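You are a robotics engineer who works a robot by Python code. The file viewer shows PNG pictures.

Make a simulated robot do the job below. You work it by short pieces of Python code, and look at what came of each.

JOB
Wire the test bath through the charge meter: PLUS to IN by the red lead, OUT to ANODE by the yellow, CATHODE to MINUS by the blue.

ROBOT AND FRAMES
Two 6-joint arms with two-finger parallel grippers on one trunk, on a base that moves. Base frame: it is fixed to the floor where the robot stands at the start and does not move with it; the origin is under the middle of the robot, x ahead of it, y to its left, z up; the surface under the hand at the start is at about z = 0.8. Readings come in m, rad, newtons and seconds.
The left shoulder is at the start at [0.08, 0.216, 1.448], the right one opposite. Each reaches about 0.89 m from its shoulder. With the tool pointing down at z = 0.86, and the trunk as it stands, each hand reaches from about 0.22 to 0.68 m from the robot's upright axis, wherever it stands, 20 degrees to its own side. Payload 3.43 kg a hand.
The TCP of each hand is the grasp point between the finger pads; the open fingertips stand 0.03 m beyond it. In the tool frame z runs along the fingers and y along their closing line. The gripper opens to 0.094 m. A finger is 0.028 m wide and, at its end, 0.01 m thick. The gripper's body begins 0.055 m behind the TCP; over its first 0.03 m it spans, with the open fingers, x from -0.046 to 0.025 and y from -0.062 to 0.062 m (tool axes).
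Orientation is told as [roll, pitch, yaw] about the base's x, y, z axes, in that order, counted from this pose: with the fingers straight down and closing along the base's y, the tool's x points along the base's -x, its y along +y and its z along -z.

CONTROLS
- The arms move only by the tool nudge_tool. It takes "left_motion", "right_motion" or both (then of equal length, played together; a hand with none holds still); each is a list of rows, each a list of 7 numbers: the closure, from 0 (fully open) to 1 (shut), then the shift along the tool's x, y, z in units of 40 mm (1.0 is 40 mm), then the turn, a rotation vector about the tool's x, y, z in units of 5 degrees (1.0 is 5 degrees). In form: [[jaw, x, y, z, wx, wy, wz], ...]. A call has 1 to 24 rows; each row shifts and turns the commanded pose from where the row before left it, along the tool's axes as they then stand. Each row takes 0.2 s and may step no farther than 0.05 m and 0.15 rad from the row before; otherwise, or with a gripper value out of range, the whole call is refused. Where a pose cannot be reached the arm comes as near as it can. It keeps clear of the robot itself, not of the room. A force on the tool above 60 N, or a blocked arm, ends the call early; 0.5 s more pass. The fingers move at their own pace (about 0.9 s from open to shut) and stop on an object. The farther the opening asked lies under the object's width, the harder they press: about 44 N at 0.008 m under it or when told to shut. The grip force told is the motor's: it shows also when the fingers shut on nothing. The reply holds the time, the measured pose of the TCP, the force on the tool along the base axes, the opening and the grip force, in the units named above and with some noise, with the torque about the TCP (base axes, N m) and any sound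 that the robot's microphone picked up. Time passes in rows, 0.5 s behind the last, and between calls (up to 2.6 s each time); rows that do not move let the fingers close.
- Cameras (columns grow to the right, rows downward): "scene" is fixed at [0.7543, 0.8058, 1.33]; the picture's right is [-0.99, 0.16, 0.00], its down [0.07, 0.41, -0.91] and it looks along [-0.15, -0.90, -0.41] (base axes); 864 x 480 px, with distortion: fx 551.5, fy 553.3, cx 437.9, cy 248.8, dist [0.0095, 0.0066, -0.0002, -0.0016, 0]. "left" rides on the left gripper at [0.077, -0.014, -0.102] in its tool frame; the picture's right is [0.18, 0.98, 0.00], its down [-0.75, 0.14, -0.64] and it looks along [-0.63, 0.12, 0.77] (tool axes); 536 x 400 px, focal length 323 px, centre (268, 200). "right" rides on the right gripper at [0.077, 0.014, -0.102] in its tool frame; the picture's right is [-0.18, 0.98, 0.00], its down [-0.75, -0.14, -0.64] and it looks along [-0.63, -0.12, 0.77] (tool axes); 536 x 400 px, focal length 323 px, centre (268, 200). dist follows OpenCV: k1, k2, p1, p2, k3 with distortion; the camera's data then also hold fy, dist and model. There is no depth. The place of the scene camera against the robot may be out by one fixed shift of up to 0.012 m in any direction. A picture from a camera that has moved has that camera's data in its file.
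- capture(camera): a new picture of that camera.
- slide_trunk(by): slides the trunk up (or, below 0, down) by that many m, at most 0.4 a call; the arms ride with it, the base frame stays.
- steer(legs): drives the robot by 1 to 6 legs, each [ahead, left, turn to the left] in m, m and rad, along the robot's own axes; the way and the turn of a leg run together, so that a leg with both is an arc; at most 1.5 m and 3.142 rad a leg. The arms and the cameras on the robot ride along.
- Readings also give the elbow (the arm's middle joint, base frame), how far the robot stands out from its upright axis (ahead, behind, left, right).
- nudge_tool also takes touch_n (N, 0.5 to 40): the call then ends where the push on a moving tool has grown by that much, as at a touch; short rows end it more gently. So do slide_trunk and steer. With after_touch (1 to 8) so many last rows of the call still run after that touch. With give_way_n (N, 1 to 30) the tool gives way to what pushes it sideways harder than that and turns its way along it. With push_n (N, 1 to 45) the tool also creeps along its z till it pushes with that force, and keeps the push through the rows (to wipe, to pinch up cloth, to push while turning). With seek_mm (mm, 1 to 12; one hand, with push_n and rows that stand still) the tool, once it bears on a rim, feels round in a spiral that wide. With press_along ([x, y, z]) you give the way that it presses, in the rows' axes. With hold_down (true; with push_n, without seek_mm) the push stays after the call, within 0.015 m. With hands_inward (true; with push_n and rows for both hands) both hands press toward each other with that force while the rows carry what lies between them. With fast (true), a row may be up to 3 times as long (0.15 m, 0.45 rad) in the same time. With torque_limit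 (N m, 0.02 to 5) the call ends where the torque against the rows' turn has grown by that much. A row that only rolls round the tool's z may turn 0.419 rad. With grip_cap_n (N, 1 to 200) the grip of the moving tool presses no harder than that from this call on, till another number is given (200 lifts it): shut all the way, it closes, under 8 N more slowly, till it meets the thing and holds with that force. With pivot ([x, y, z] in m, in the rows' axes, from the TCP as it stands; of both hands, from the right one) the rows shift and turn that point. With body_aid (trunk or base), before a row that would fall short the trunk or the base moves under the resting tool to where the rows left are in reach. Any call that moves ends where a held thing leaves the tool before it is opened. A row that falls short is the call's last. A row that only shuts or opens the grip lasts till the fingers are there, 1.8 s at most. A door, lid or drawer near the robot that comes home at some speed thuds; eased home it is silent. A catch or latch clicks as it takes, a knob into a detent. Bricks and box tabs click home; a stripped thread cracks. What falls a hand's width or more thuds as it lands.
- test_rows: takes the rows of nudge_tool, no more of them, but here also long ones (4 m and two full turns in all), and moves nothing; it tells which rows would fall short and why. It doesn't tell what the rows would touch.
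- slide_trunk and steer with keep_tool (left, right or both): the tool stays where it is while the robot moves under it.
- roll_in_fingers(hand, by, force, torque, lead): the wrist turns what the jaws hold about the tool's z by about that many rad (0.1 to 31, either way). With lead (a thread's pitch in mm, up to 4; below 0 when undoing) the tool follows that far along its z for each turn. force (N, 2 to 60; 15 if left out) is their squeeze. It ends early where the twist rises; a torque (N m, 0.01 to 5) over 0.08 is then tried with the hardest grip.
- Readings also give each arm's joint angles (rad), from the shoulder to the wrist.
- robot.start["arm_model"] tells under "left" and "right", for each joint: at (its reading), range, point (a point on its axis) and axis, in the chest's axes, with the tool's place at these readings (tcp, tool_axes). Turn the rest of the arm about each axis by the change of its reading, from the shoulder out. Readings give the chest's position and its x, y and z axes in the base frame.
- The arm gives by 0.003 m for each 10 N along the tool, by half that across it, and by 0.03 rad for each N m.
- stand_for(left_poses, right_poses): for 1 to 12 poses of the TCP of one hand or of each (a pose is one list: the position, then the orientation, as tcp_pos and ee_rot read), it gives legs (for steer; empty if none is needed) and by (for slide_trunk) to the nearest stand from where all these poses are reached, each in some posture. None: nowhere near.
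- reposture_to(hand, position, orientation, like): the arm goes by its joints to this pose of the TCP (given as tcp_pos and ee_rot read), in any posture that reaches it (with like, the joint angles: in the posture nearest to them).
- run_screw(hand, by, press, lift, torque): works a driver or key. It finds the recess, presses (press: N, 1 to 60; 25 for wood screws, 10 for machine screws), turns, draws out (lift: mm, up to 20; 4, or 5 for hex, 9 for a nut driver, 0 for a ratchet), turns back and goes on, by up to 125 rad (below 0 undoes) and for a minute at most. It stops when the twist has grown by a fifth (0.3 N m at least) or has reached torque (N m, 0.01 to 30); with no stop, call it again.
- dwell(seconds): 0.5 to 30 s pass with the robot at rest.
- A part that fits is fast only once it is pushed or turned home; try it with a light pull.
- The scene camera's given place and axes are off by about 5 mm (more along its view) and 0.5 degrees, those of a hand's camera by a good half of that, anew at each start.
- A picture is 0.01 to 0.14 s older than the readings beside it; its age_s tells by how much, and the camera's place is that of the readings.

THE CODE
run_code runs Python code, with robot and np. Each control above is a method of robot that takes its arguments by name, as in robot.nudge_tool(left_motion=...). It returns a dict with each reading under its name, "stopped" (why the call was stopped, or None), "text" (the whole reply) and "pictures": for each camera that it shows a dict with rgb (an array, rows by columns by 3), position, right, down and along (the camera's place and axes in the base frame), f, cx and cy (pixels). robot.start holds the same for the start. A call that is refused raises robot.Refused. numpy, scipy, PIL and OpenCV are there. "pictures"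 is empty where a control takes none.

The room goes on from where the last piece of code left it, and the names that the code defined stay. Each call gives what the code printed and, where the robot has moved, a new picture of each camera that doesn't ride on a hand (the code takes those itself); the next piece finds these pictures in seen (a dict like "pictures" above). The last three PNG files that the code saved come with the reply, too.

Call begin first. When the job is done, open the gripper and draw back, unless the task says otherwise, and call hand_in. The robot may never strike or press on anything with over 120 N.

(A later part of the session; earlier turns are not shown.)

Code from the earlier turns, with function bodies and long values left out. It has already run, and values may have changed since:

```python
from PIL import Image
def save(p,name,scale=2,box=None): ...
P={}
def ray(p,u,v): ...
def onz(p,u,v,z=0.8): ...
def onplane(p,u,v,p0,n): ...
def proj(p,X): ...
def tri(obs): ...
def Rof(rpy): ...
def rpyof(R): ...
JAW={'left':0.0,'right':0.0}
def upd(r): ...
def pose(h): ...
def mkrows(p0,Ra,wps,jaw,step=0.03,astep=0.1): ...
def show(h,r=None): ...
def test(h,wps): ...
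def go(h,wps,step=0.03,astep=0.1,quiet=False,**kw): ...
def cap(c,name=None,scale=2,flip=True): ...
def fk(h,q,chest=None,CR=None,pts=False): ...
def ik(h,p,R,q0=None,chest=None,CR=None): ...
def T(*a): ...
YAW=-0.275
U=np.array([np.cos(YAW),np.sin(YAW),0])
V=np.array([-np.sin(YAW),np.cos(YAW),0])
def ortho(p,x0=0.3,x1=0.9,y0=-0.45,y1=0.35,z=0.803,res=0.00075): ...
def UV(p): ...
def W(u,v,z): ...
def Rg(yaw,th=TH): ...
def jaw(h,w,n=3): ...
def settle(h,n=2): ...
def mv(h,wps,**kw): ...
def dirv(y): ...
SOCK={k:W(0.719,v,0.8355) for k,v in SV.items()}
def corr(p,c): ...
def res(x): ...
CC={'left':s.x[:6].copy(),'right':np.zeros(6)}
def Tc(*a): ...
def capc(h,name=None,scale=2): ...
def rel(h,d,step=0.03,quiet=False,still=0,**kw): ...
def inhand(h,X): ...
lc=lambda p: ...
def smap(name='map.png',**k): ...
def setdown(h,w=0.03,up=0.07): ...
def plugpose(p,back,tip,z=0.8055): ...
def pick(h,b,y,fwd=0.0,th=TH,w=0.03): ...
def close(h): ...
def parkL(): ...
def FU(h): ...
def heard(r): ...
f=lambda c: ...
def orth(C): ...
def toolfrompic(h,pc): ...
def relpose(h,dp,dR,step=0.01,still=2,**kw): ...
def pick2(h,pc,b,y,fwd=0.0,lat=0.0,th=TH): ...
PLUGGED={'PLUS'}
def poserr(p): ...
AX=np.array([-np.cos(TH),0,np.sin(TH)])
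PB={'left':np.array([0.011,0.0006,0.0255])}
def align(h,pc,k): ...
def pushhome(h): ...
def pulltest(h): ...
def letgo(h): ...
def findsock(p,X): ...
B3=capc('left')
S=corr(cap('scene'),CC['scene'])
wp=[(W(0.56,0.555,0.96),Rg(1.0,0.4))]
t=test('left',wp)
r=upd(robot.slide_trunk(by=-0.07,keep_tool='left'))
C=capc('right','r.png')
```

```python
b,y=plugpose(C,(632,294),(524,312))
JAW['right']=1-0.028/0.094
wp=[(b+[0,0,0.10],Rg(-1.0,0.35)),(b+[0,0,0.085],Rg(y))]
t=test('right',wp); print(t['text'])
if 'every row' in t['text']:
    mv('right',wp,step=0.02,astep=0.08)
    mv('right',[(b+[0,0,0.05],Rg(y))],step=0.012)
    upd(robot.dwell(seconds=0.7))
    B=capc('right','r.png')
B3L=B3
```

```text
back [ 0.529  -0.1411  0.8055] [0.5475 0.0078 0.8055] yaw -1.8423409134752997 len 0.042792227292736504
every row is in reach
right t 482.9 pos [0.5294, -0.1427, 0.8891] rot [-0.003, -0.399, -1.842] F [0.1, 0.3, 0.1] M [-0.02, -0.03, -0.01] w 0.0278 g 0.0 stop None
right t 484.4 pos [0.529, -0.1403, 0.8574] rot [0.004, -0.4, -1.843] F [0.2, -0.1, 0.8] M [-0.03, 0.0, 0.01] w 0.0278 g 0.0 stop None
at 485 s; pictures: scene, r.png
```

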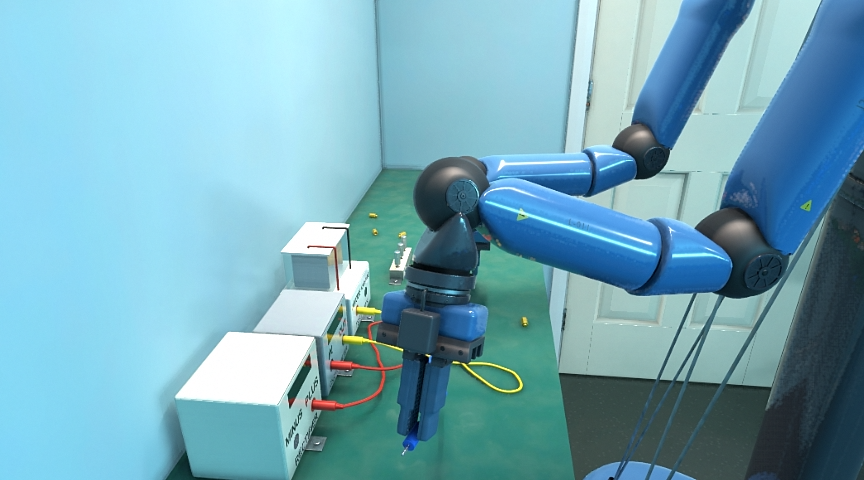

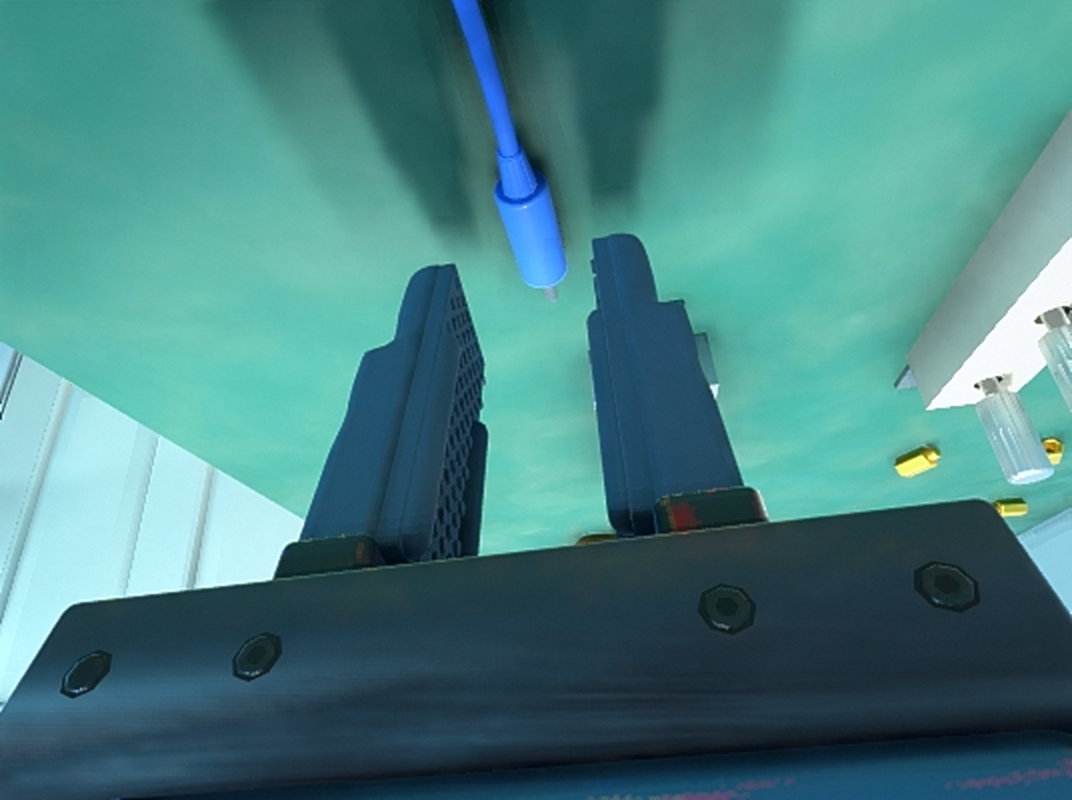

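```python
b,y=plugpose(B,(521,190),(553,301))
pick2('right',B,b,y,lat=0.001)
close('right')
B3=capc('right'); save(B3,'z.png',4,(180,70,360,220))
p,R=toolfrompic('right',B3); print(UV(p),rpyof(R))
rel('right',W(0,0.005,0.02),step=0.005)
mv('right',[(W(0.57,0.04,0.90),Rg(-1.5)),(W(0.60,0.08,0.905),Rg(-0.95))],step=0.01,astep=0.06)
mv('left',[(W(0.55,0.585,0.98),Rg(0.9,0.4))],step=0.01)
mv('right',[(W(0.645,0.1166,0.89),Rg(YAW))],step=0.01,astep=0.06)
mv('right',[(W(0.663,0.1166,0.863),Rg(YAW))],step=0.006)
upd(robot.dwell(seconds=0.8))
C=capc('right','r.png')
S=corr(cap('scene'),CC['scene']); save(S,'s.png',8,(340,255,440,325))
```

```text
back [ 0.5278 -0.1406  0.8055] [0.5461 0.008  0.8055] yaw -1.8219273383459567 len 0.04299593951397177
tool by picture [0.5465 0.0075 0.8559] [ 0.0052 -0.3997 -1.8444]
right t 489.8 pos [0.5293, -0.14, 0.8326] rot [-0.004, -0.401, -1.817] F [-0.6, 0.0, 0.8] M [0.01, -0.03, 0.01] w 0.0278 g 0.1 stop stopped in row 13 (right hand): the force on the tool changed by as much as was asked; the commanded pose now lies on the row's line, as far along as the tool got
right t 491.3 pos [0.5296, -0.1399, 0.8326] rot [-0.003, -0.401, -1.817] F [0.1, -0.2, 0.5] M [0.02, -0.01, 0.01] w 0.0109 g 44.1 stop None
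[0.5481 0.0077 0.8321] [-0.0026 -0.4009 -1.8202]
right t 492.7 pos [0.5312, -0.1348, 0.8536] rot [-0.004, -0.401, -1.816] F [0.1, 0.4, -1.4] M [0.02, -0.04, 0.03] w 0.0109 g 43.9 stop None
right t 496.8 pos [0.6, -0.0871, 0.9033] rot [0.004, -0.401, -0.956] F [0.1, 0.2, -1.0] M [0.04, 0.02, 0.01] w 0.0109 g 43.9 stop None
left t 498.6 pos [0.6882, 0.4135, 0.9804] rot [0.004, -0.401, 0.898] F [-0.4, 0.7, 0.4] M [0.0, -0.01, -0.02] w 0.0102 g 44.4 stop None
right t 501.9 pos [0.6511, -0.063, 0.8917] rot [-0.001, -0.396, -0.281] F [-0.5, 0.7, -0.3] M [0.02, 0.0, -0.02] w 0.0109 g 43.5 stop None
right t 504.1 pos [0.6717, -0.0672, 0.8611] rot [-0.001, -0.405, -0.272] F [0.1, 0.6, 0.2] M [-0.04, 0.02, -0.02] w 0.0109 g 43.8 stop None
at 505 s; pictures: scene, z.png, r.png, s.png
```

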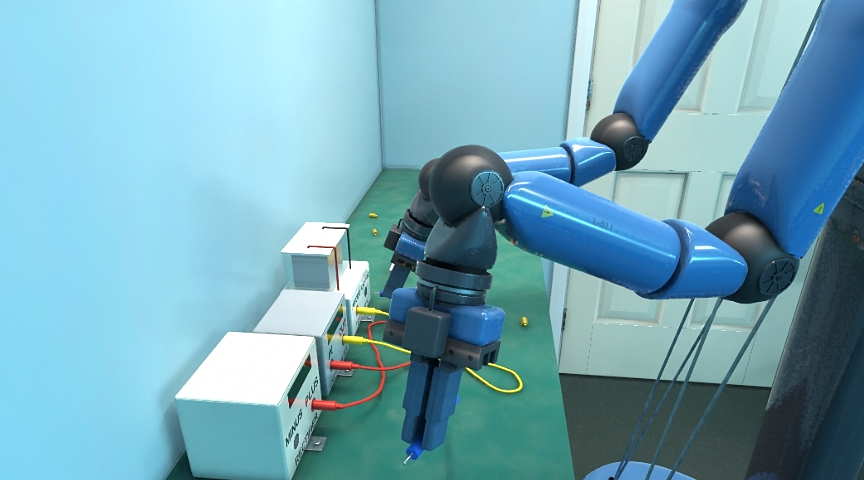

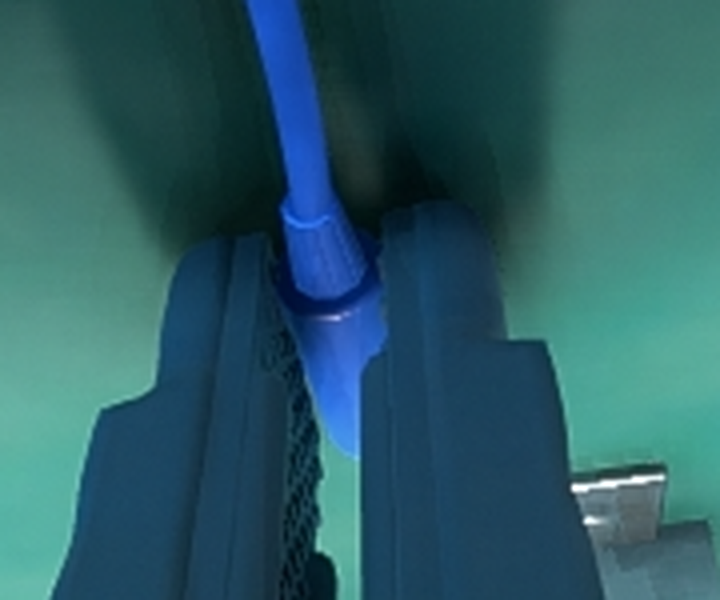

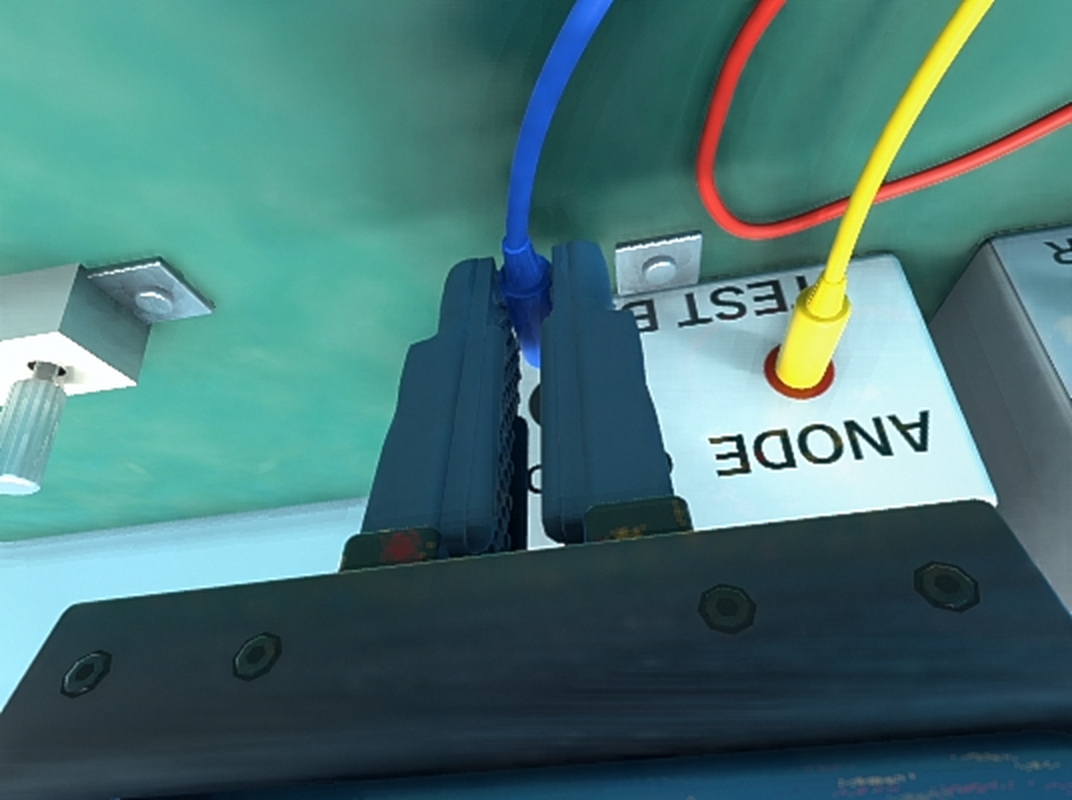

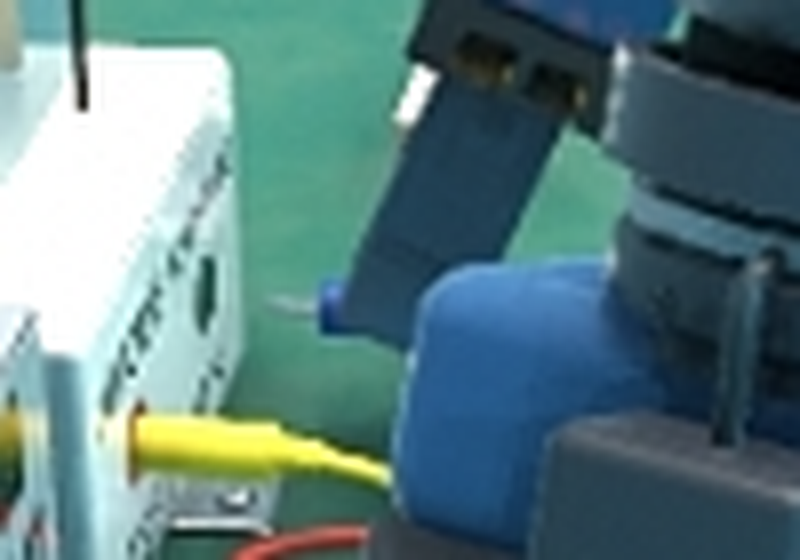

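```python
p,R=toolfrompic('right',B3); X=onz(B3,180+331/4,70+274/4,p[2]-0.0273); PB['right']=R.T@(X-p); print(PB['right']); PB['right'][1]=-0.0006
def align2(h,pc,k,refs):
    d=np.mean([onplane(pc,q[0]/2,q[1]/2,SOCK[n],U)-SOCK[n] for n,q in refs],0); print('shift',UV(d))
    p,R=toolfrompic(h,pc); tip=p+R@(PB[h]+0.0425*AX); e=UV(SOCK[k]+d-tip)
    print('tool',UV(p),rpyof(R),'tip',UV(tip),'to go',e, 'ring edge pred',proj(pc,SOCK[k]+d-0.0092*V)*2); return e
e=align2('right',C,'CATHODE',[('ANODE',(799.5,371))])
off=proj(S,SOCK['CATHODE'])-np.array([340+205/8,255+296/8]); print('scene off',off)
for n,q in [('tip',(272,303)),('front',(325,307))]:
    X=onplane(S,340+q[0]/8+off[0],255+q[1]/8+off[1],SOCK['CATHODE']-e[1]*V,V); print(n,UV(X))
```

```text
[ 0.0096 -0.0015  0.0256]
shift [-0.      0.      0.0021]
tool [0.6646 0.1182 0.8614] [-0.0025 -0.4061 -0.2713] tip [0.7084 0.1177 0.8344] to go [ 0.0128 -0.0011  0.0027] ring edge pred [529.1545 409.1996]
scene off [-0.0193 -0.4329]
tip [0.7056 0.1177 0.8345]
front [0.6935 0.1177 0.834 ]
at 505 s; pictures: none, as the robot has not moved
```

```python
rel('right',W(0.0095,-0.0011,0.0016),step=0.004,still=4)
C=capc('right'); save(C,'z.png',4,(230,110,450,240))
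S=corr(cap('scene'),CC['scene']); save(S,'s.png',12,(350,270,410,315))
p,R=toolfrompic('right',C); print(UV(p),proj(C,SOCK['ANODE']),(proj(C,SOCK['ANODE'])-[230,110])*4)
```

```text
right t 506.4 pos [0.6797, -0.0708, 0.8622] rot [-0.001, -0.405, -0.272] F [1.4, -1.0, 0.1] M [0.01, -0.02, 0.01] w 0.0109 g 44.3 stop None
[0.6729 0.1172 0.8617] [403.5341 173.7489] [694.1363 254.9956]
at 506 s; pictures: scene, z.png, s.png
```

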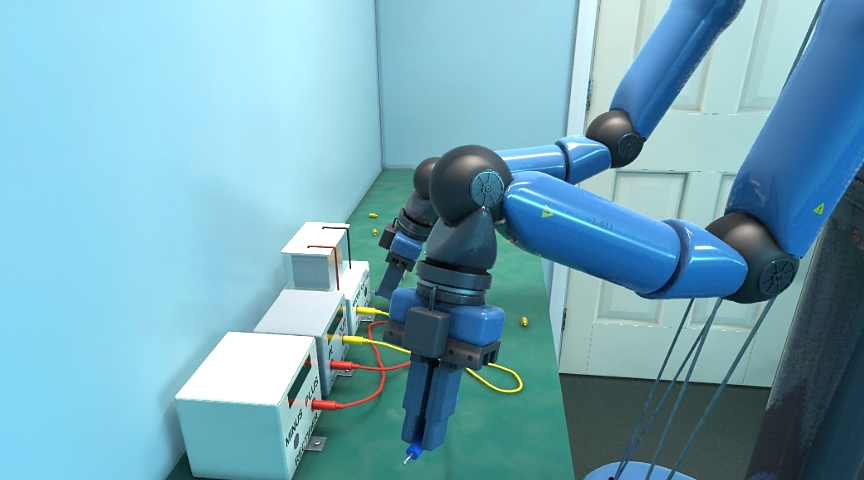

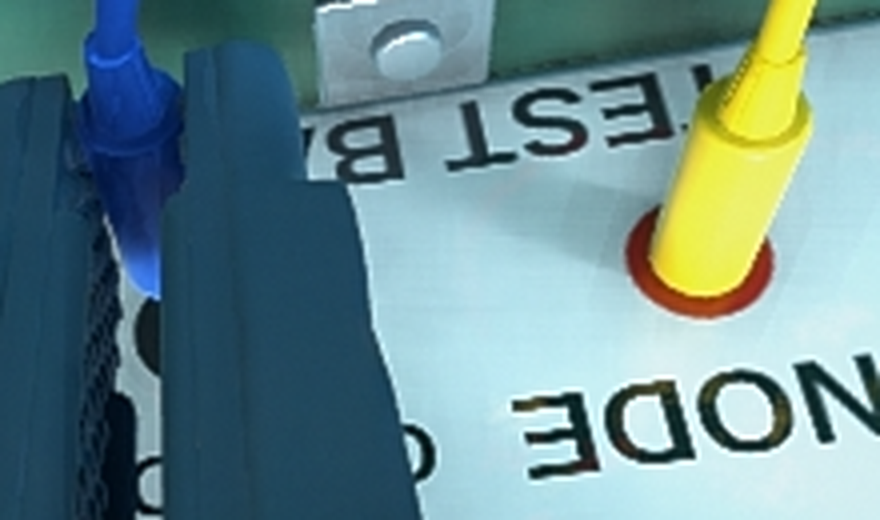

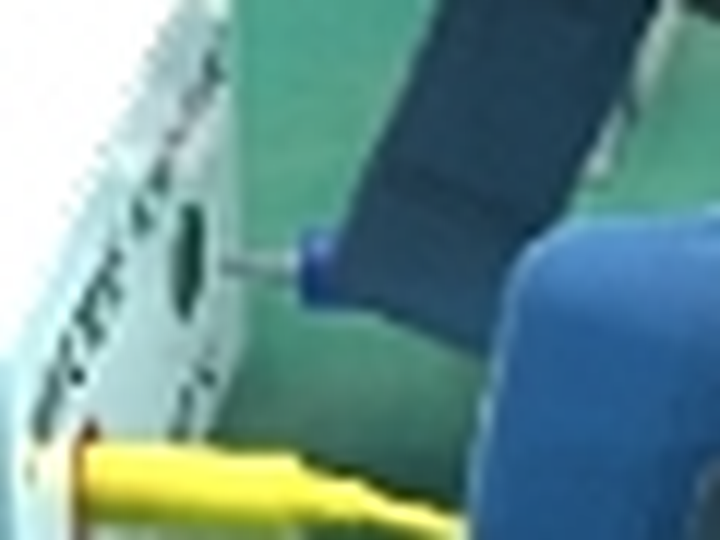

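```python
rel('right',W(0,0.0002,0.0004),quiet=True,still=1)
r=rel('right',0.013*U,step=0.0007,touch_n=4); u0=UV(pose('right')[0]); print(u0)
S=corr(cap('scene'),CC['scene']); save(S,'s0.png',10,(350,270,410,315))
if u0[0]>0.679:
    ok=pushhome('right'); print('snap',ok)
    S=corr(cap('scene'),CC['scene']); save(S,'s.png',10,(350,270,410,315))
    if ok:
        pulltest('right'); letgo('right'); PLUGGED.add('CATHODE')
        C=capc('right','r.png')
```

```text
right t 510.8 pos [0.6876, -0.0723, 0.8623] rot [0.003, -0.403, -0.266] F [-1.0, 1.6, -0.2] M [0.04, 0.02, 0.03] w 0.0109 g 43.7 stop stopped in row 17 (right hand): the force on the tool changed by as much as was asked; the commanded pose now lies on the row's line, as far along as the tool got
[0.6814 0.1171 0.8623]
[0.6815 0.1171 0.8623] [-3.   1.9  1.3] None []
[0.6836 0.1171 0.8638] [-2.  -0.8  1.3] None []
[0.6862 0.1159 0.8635] [-6.   0.5  1.9] None []
[0.6871 0.1168 0.8642] [-7.5  2.7  2.8] None []
[0.6867 0.1161 0.8621] [-10.5   1.3   4. ] None []
[0.6911 0.1165 0.8624] [-9.1  0.7  2.8] None ['heard: snap']
[0.6925 0.1177 0.8631] [-9.1  1.8  3.1] None []
[0.6925 0.1178 0.8632] [-14.3   0.7   6. ] None []
[0.6926 0.1178 0.8632] [-17.2   0.5   5.9] None []
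snap True
eased [0.6924 0.1176 0.8629] [-5.6  2.3  2.4]
back [0.6924 0.1176 0.8628] [-4.   1.8  3. ] []
back [0.6924 0.1176 0.8628] [-3.5  2.9  2.3] []
back [0.6924 0.1176 0.8628] [-0.9  3.2  0. ] []
back [0.6922 0.1176 0.8627] [2.  2.3 1.1] []
fwd [0.6923 0.1176 0.8628] [-4.7  0.9  3.3] []
right t 534.9 pos [0.6977, -0.076, 0.862] rot [0.001, -0.401, -0.268] F [0.0, 0.6, 0.5] M [-0.01, -0.03, -0.03] w 0.03 g 0.0 stop None
right t 537.4 pos [0.6582, -0.065, 0.9213] rot [0.001, -0.401, -0.268] F [0.1, 0.3, 0.5] M [0.0, -0.01, 0.0] w 0.03 g 0.1 stop None
at 537 s; pictures: scene, s0.png, s.png, r.png
```

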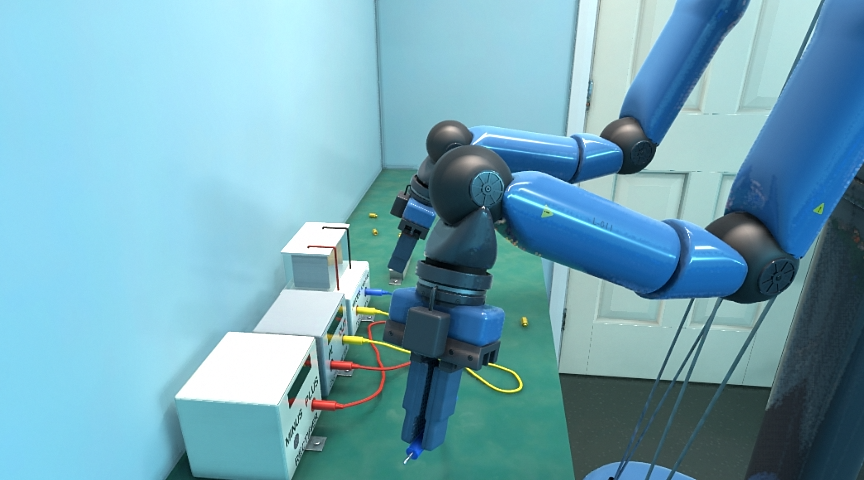

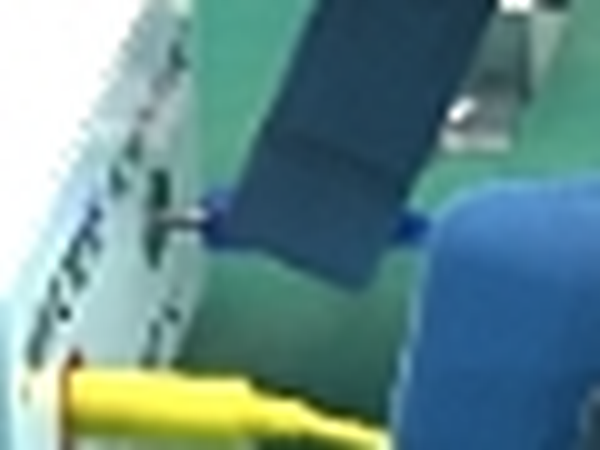

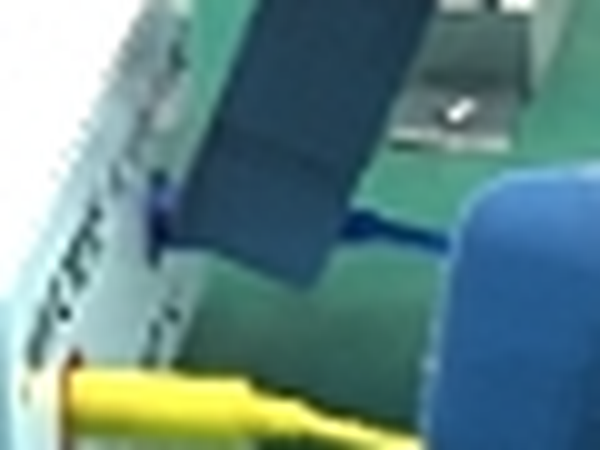

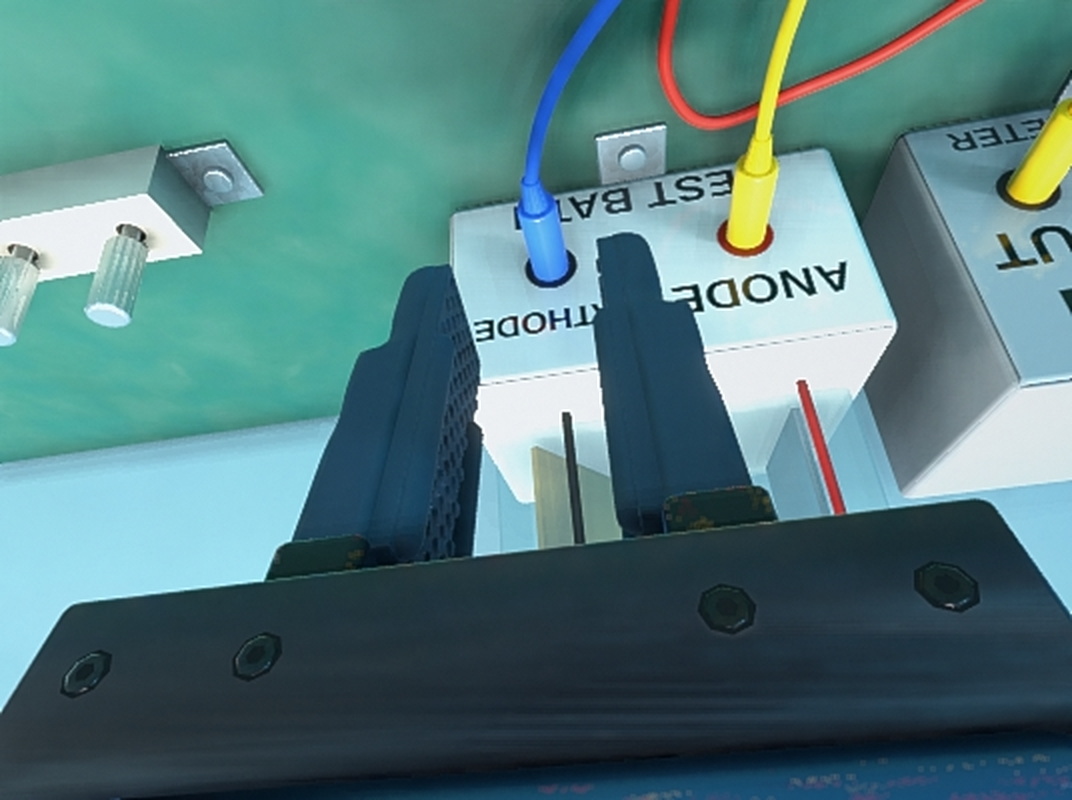

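```python
mv('right',[(W(0.60,0.08,0.98),Rg(YAW)),(W(0.45,-0.12,0.98),Rg(YAW))])
wp=[(W(0.53,0.585,0.91),Rg(0.9)),(W(0.59,0.54,0.895),Rg(0.25)),(W(0.64,0.488,0.885),Rg(YAW))]
t=test('left',wp); print(t['text'])
if 'every row' in t['text']:
    mv('left',wp,step=0.008,astep=0.05)
    mv('left',[(W(0.662,0.488,0.863),Rg(YAW))],step=0.006)
    upd(robot.dwell(seconds=0.8))
    C=capc('left','l.png')
    S=corr(cap('scene'),CC['scene']); save(S,'s.png',8,(270,400,370,470))
```

```text
right t 540.7 pos [0.4002, -0.2375, 0.9805] rot [0.002, -0.401, -0.275] F [0.4, 0.6, -0.5] M [-0.03, -0.02, -0.02] w 0.03 g 0.1 stop None
every row is in reach
left t 548.8 pos [0.7492, 0.299, 0.8858] rot [-0.007, -0.403, -0.271] F [0.3, 0.5, 0.5] M [-0.05, -0.01, 0.0] w 0.0102 g 43.8 stop None
  ERR [-0.0007 -0.0031 -0.0008]
left t 550.9 pos [0.7699, 0.2876, 0.8633] rot [0.003, -0.401, -0.273] F [1.2, 1.1, -0.3] M [-0.01, 0.01, 0.01] w 0.0102 g 44.4 stop None
at 552 s; pictures: scene, l.png, s.png
```

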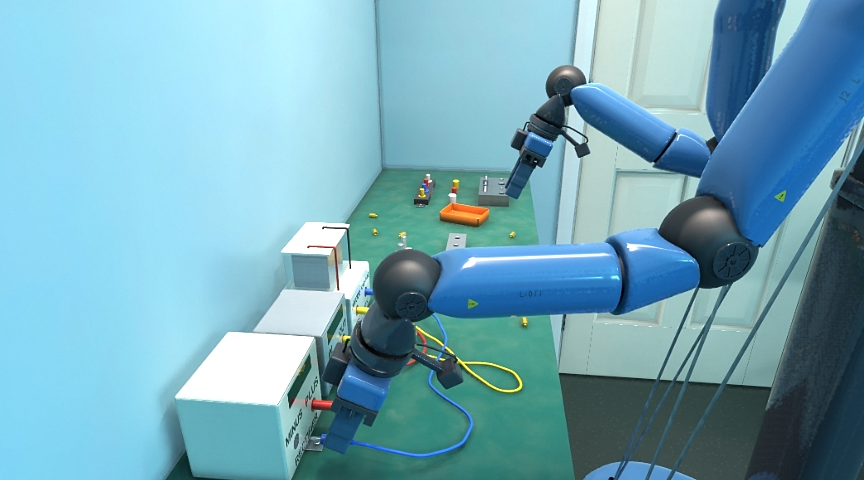

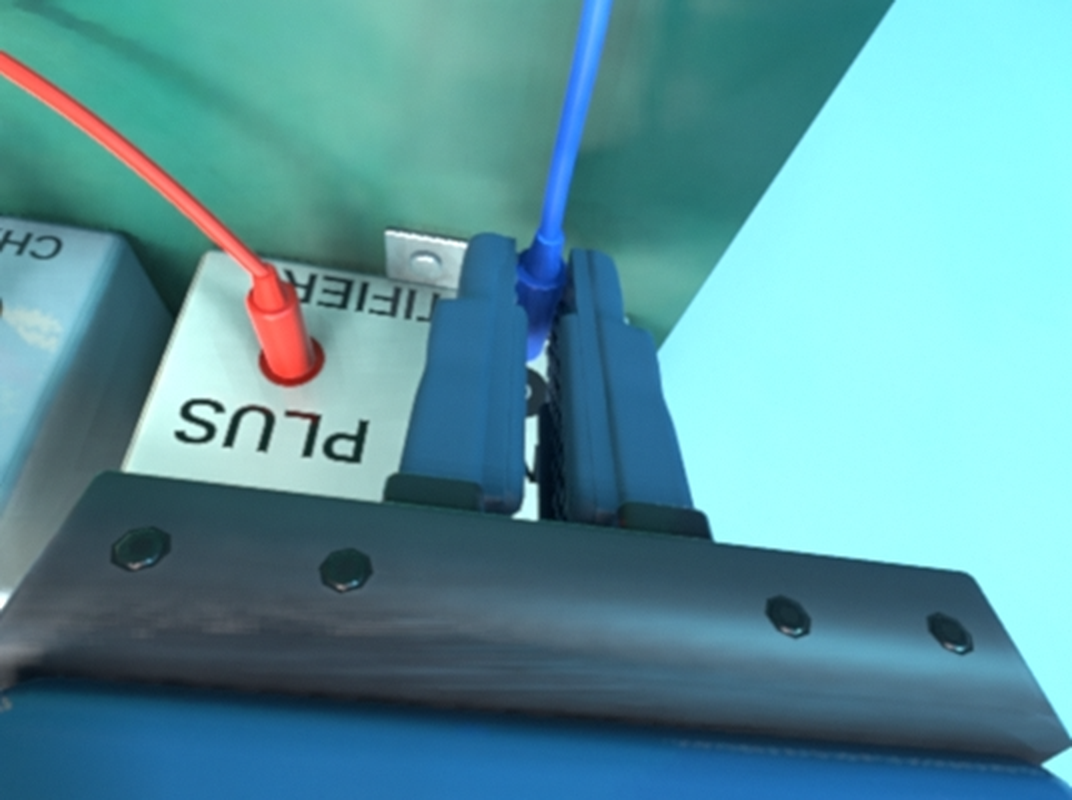

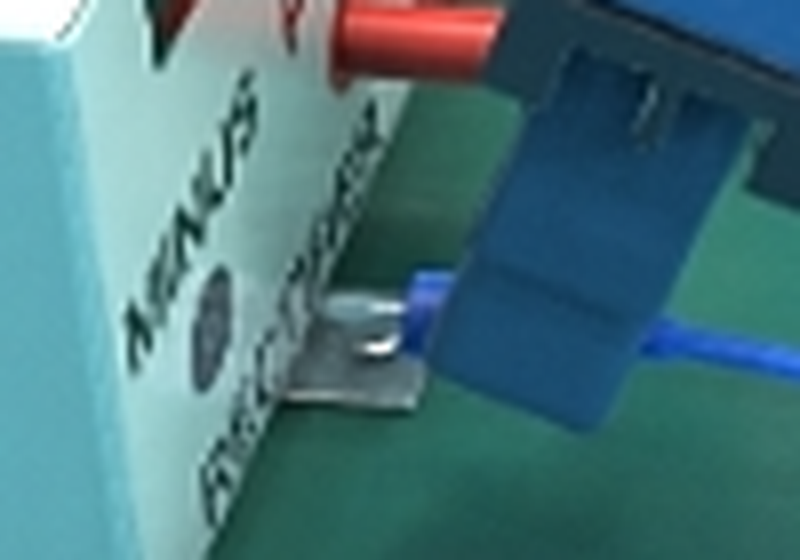

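```python
p,R=toolfrompic('left',B3L); print(UV(p),rpyof(R))
X=onz(B3L,150+362/3,40+282/3,p[2]-0.0278); PB['left']=R.T@(X-p); print(PB['left'])
e=align2('left',C,'MINUS',[('PLUS',(292,360))]); print(proj(C,SOCK['MINUS'])*2)
off=proj(S,SOCK['MINUS'])-np.array([270+212/8,400+330/8]); print('scene off',off)
for n,q in [('tip',(325,303)),('front',(412,312)),('relief',(665,338))]:
    X=onplane(S,270+q[0]/8+off[0],400+q[1]/8+off[1],SOCK['MINUS']-e[1]*V,V); print(n,UV(X))
save(C,'z.png',6,(220,105,320,220))
```

```text
[ 0.4744 -0.1722  0.8318] [-0.0001 -0.398  -1.5209]
[0.0098 0.0007 0.026 ]
shift [-0.      0.0003 -0.0003]
tool [0.6611 0.4835 0.8632] [ 0.0035 -0.4028 -0.2739] tip [0.7048 0.4844 0.8355] to go [ 0.0164  0.0039 -0.0008] ring edge pred [488.3707 387.113 ]
[518.0259 392.1257]
scene off [-0.2834  0.4166]
tip [0.7048 0.4841 0.8379]
front [0.6915 0.4841 0.8373]
relief [0.653  0.4841 0.8355]
at 552 s; pictures: z.png
```

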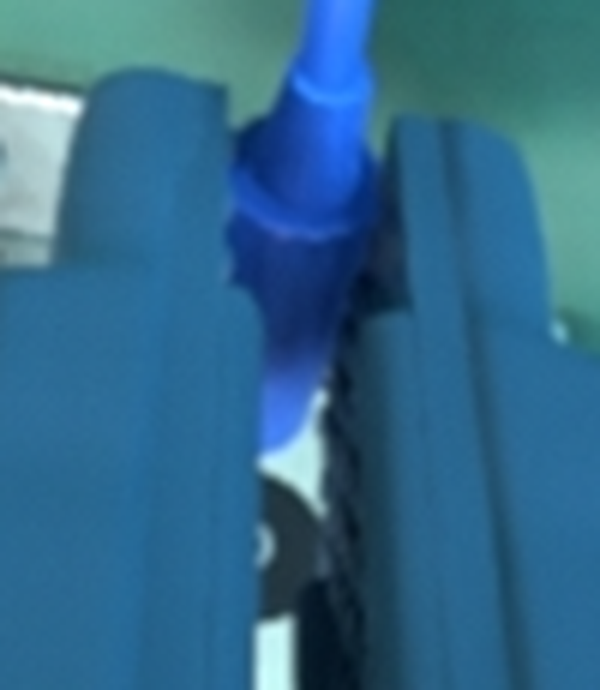

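```python
relpose('left',W(0.0135,0.0039,-0.001),Rg(YAW,0.37)@Rg(YAW,0.40).T,step=0.004,still=4); show('left')
C=capc('left'); save(C,'z.png',4,(100,110,320,240))
S=corr(cap('scene'),CC['scene']); save(S,'s.png',8,(270,400,370,470))
p,R=toolfrompic('left',C); print(UV(p),rpyof(R),(proj(C,SOCK['PLUS'])-[100,110])*4, UV(p+R@(PB['left']+0.0425*AX)))
```

```text
left t 553.4 pos [0.7813, 0.2885, 0.863] rot [0.005, -0.367, -0.277] F [0.1, 0.8, -0.3] M [0.0, -0.02, -0.01] w 0.0102 g 43.8 stop None
[0.6746 0.4874 0.8621] [ 0.0066 -0.3675 -0.274 ] [129.5724 249.172 ] [0.7173 0.4884 0.8329]
at 553 s; pictures: scene, z.png, s.png
```

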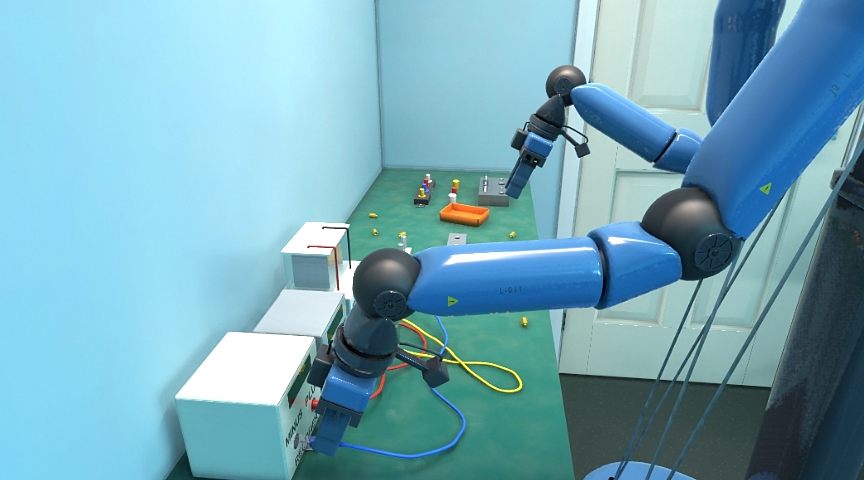

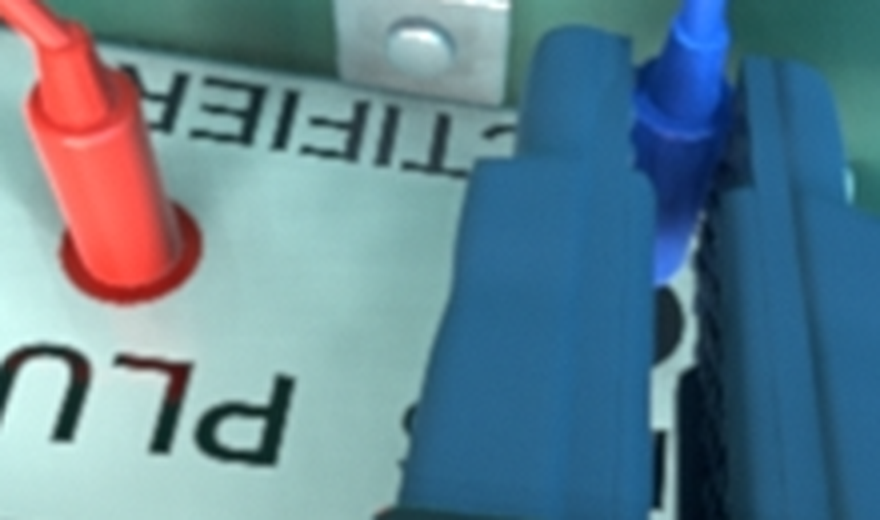

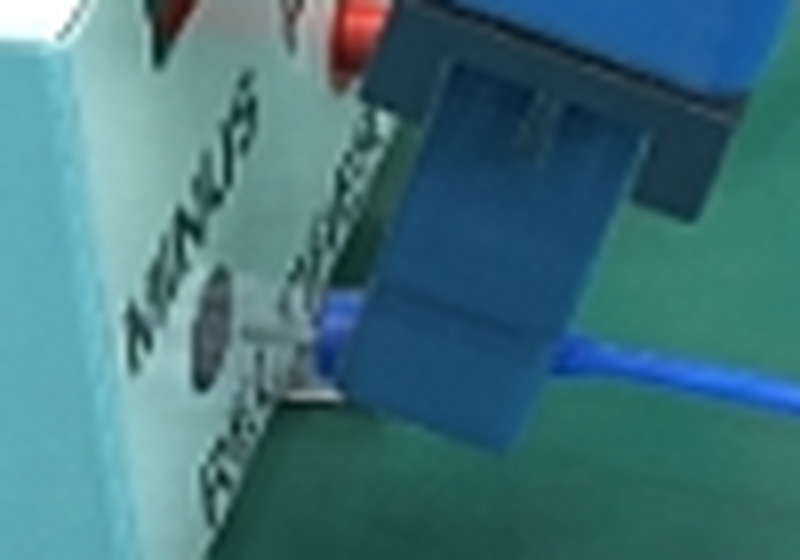

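```python
r=rel('left',0.013*U,step=0.0007,touch_n=4); u0=UV(pose('left')[0]); print(u0)
S=corr(cap('scene'),CC['scene']); save(S,'s0.png',6,(270,400,370,470))
if u0[0]>0.6795:
    ok=pushhome('left'); print('snap',ok)
    S=corr(cap('scene'),CC['scene']); save(S,'s.png',6,(270,400,370,470))
    if ok:
        pulltest('left'); letgo('left'); PLUGGED.add('MINUS')
        C=capc('left','l.png')
```

```text
left t 557.5 pos [0.7903, 0.2866, 0.8634] rot [0.006, -0.368, -0.274] F [-1.5, 0.7, 0.1] M [0.01, 0.02, 0.04] w 0.0102 g 44.0 stop stopped in row 18 (left hand): the force on the tool changed by as much as was asked; the commanded pose now lies on the row's line, as far along as the tool got
[0.6828 0.4904 0.8634]
[0.683  0.4903 0.8634] [-5.1  1.8  1.5] None []
[0.6853 0.4905 0.8633] [-2.4  1.2 -0.2] None []
[0.6865 0.4892 0.8628] [-5.3  1.7  2.2] None []
[0.6872 0.4902 0.8639] [-7.3  0.4  0.1] None []
[0.6881 0.4903 0.8632] [-10.2   2.1   1.2] None []
[0.6887 0.4908 0.8634] [-11.2   1.9   1.9] None []
[0.6928 0.4905 0.8622] [-7.9  1.   1.9] None ['heard: snap']
[0.6935 0.4907 0.8638] [-11.1   2.7   1.1] None []
[0.6937 0.4907 0.8639] [-15.7   2.4   2.1] None []
[0.6938 0.4907 0.8639] [-17.2   2.2   2. ] None []
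snap True
eased [0.6935 0.4907 0.8635] [-4.8  2.9 -0.1]
back [0.6934 0.4907 0.8635] [-4.5  0.3  0.2] []
back [0.6934 0.4908 0.8635] [-1.8  2.1 -1.3] []
back [0.6934 0.4908 0.8635] [-1.5  2.1 -0.3] []
back [0.6934 0.4907 0.8636] [-1.5  2.5 -2.5] []
back [0.6933 0.4907 0.8636] [-1.5  2.2 -1.5] []
back [0.6933 0.4907 0.8637] [ 0.6  2.7 -3.5] []
back [0.6932 0.4907 0.8636] [ 2.7  2.3 -2.9] []
fwd [0.6933 0.4907 0.8639] [-3.1  1.9 -1.9] []
left t 587.4 pos [0.8007, 0.2841, 0.8635] rot [0.008, -0.36, -0.273] F [0.2, 0.3, -0.2] M [-0.02, 0.01, -0.01] w 0.0304 g 0.1 stop None
left t 590.0 pos [0.7603, 0.2931, 0.923] rot [0.009, -0.37, -0.282] F [-0.4, -0.3, -0.4] M [0.02, -0.01, -0.02] w 0.0304 g 0.1 stop None
at 590 s; pictures: scene, s0.png, s.png, l.png
```

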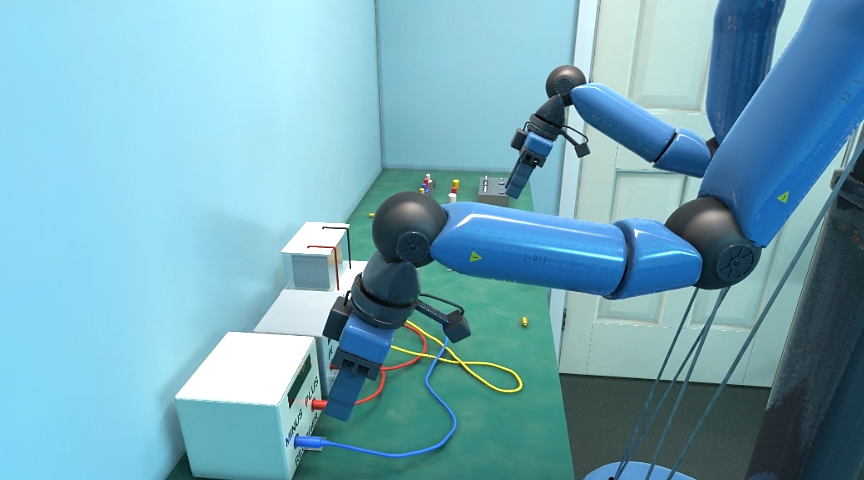

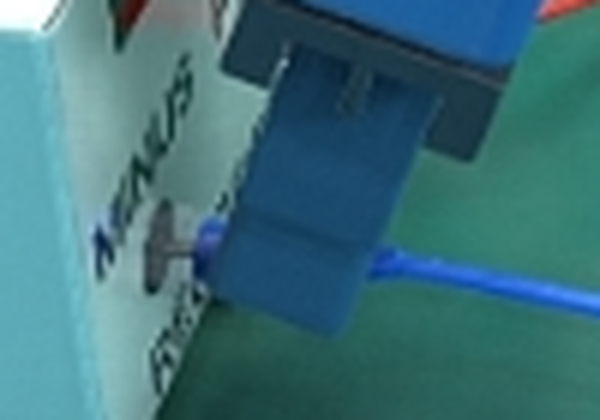

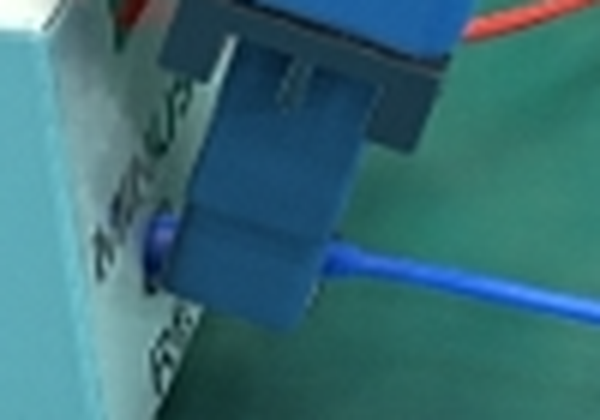

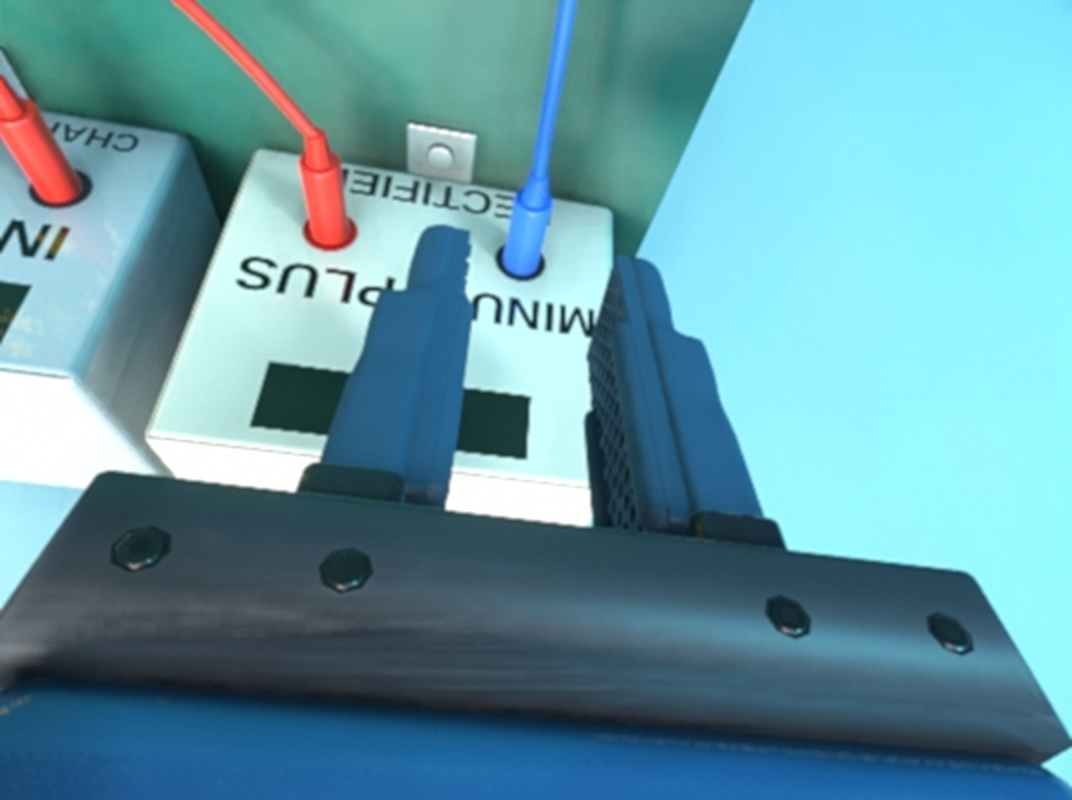

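```python
mv('left',[(W(0.58,0.47,0.98),Rg(YAW,0.45))])
jaw('left',0.094,n=5); jaw('right',0.094,n=5)
mv('left',[(W(0.55,0.31,0.97),Rg(YAW,0.45))]); upd(robot.dwell(seconds=0.5))
F1=capc('left'); Image.fromarray(np.asarray(F1['rgb']).astype(np.uint8)).rotate(180).resize((1072,800),Image.LANCZOS).save('l.png')
mv('left',[(W(0.41,0.47,0.99),Rg(0,0.45))])
mv('right',[(W(0.40,-0.16,1.0),Rg(YAW-0.1,0.45))])
r=upd(robot.dwell(seconds=5)); print(heard(r))
S=cap('scene'); save(S,'s.png',4,(265,255,560,480))
a=np.asarray(P['scene']['rgb']).astype(np.uint8)[165:340,350:560]; b_=np.asarray(S['rgb']).astype(np.uint8)[165:340,350:560]
Image.fromarray(np.hstack([a,b_])).resize((420*4,175*4),Image.LANCZOS).save('cmp.png')
```

```text
left t 591.9 pos [0.6857, 0.2952, 0.9807] rot [-0.01, -0.445, -0.267] F [-0.4, 0.6, -0.1] M [0.0, -0.02, -0.05] w 0.0304 g 0.0 stop None
left t 593.9 pos [0.6859, 0.2953, 0.9804] rot [-0.01, -0.445, -0.267] F [-0.5, -0.4, -0.8] M [-0.01, -0.02, 0.02] w 0.0937 g 0.0 stop None
right t 595.7 pos [0.4011, -0.2358, 0.9813] rot [0.003, -0.401, -0.276] F [-0.4, -0.1, 0.6] M [-0.03, -0.04, -0.02] w 0.0937 g 0.1 stop None
left t 597.8 pos [0.6144, 0.1497, 0.9698] rot [0.004, -0.451, -0.279] F [0.0, -0.7, 0.4] M [0.0, 0.0, 0.0] w 0.0937 g 0.1 stop None
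left t 600.8 pos [0.5234, 0.3431, 0.9882] rot [0.0, -0.449, -0.001] F [-0.2, -0.2, -1.1] M [0.0, 0.01, 0.0] w 0.0937 g 0.1 stop None
  ERR [-0.0012 -0.0021  0.0018]
right t 602.3 pos [0.3446, -0.2608, 1.0008] rot [0.003, -0.449, -0.372] F [-0.3, -0.2, 0.2] M [0.01, -0.01, -0.01] w 0.0937 g 0.1 stop None
  ERR [-0.0031 -0.0018 -0.0008]
[]
at 607 s; pictures: scene, l.png, s.png, cmp.png
```

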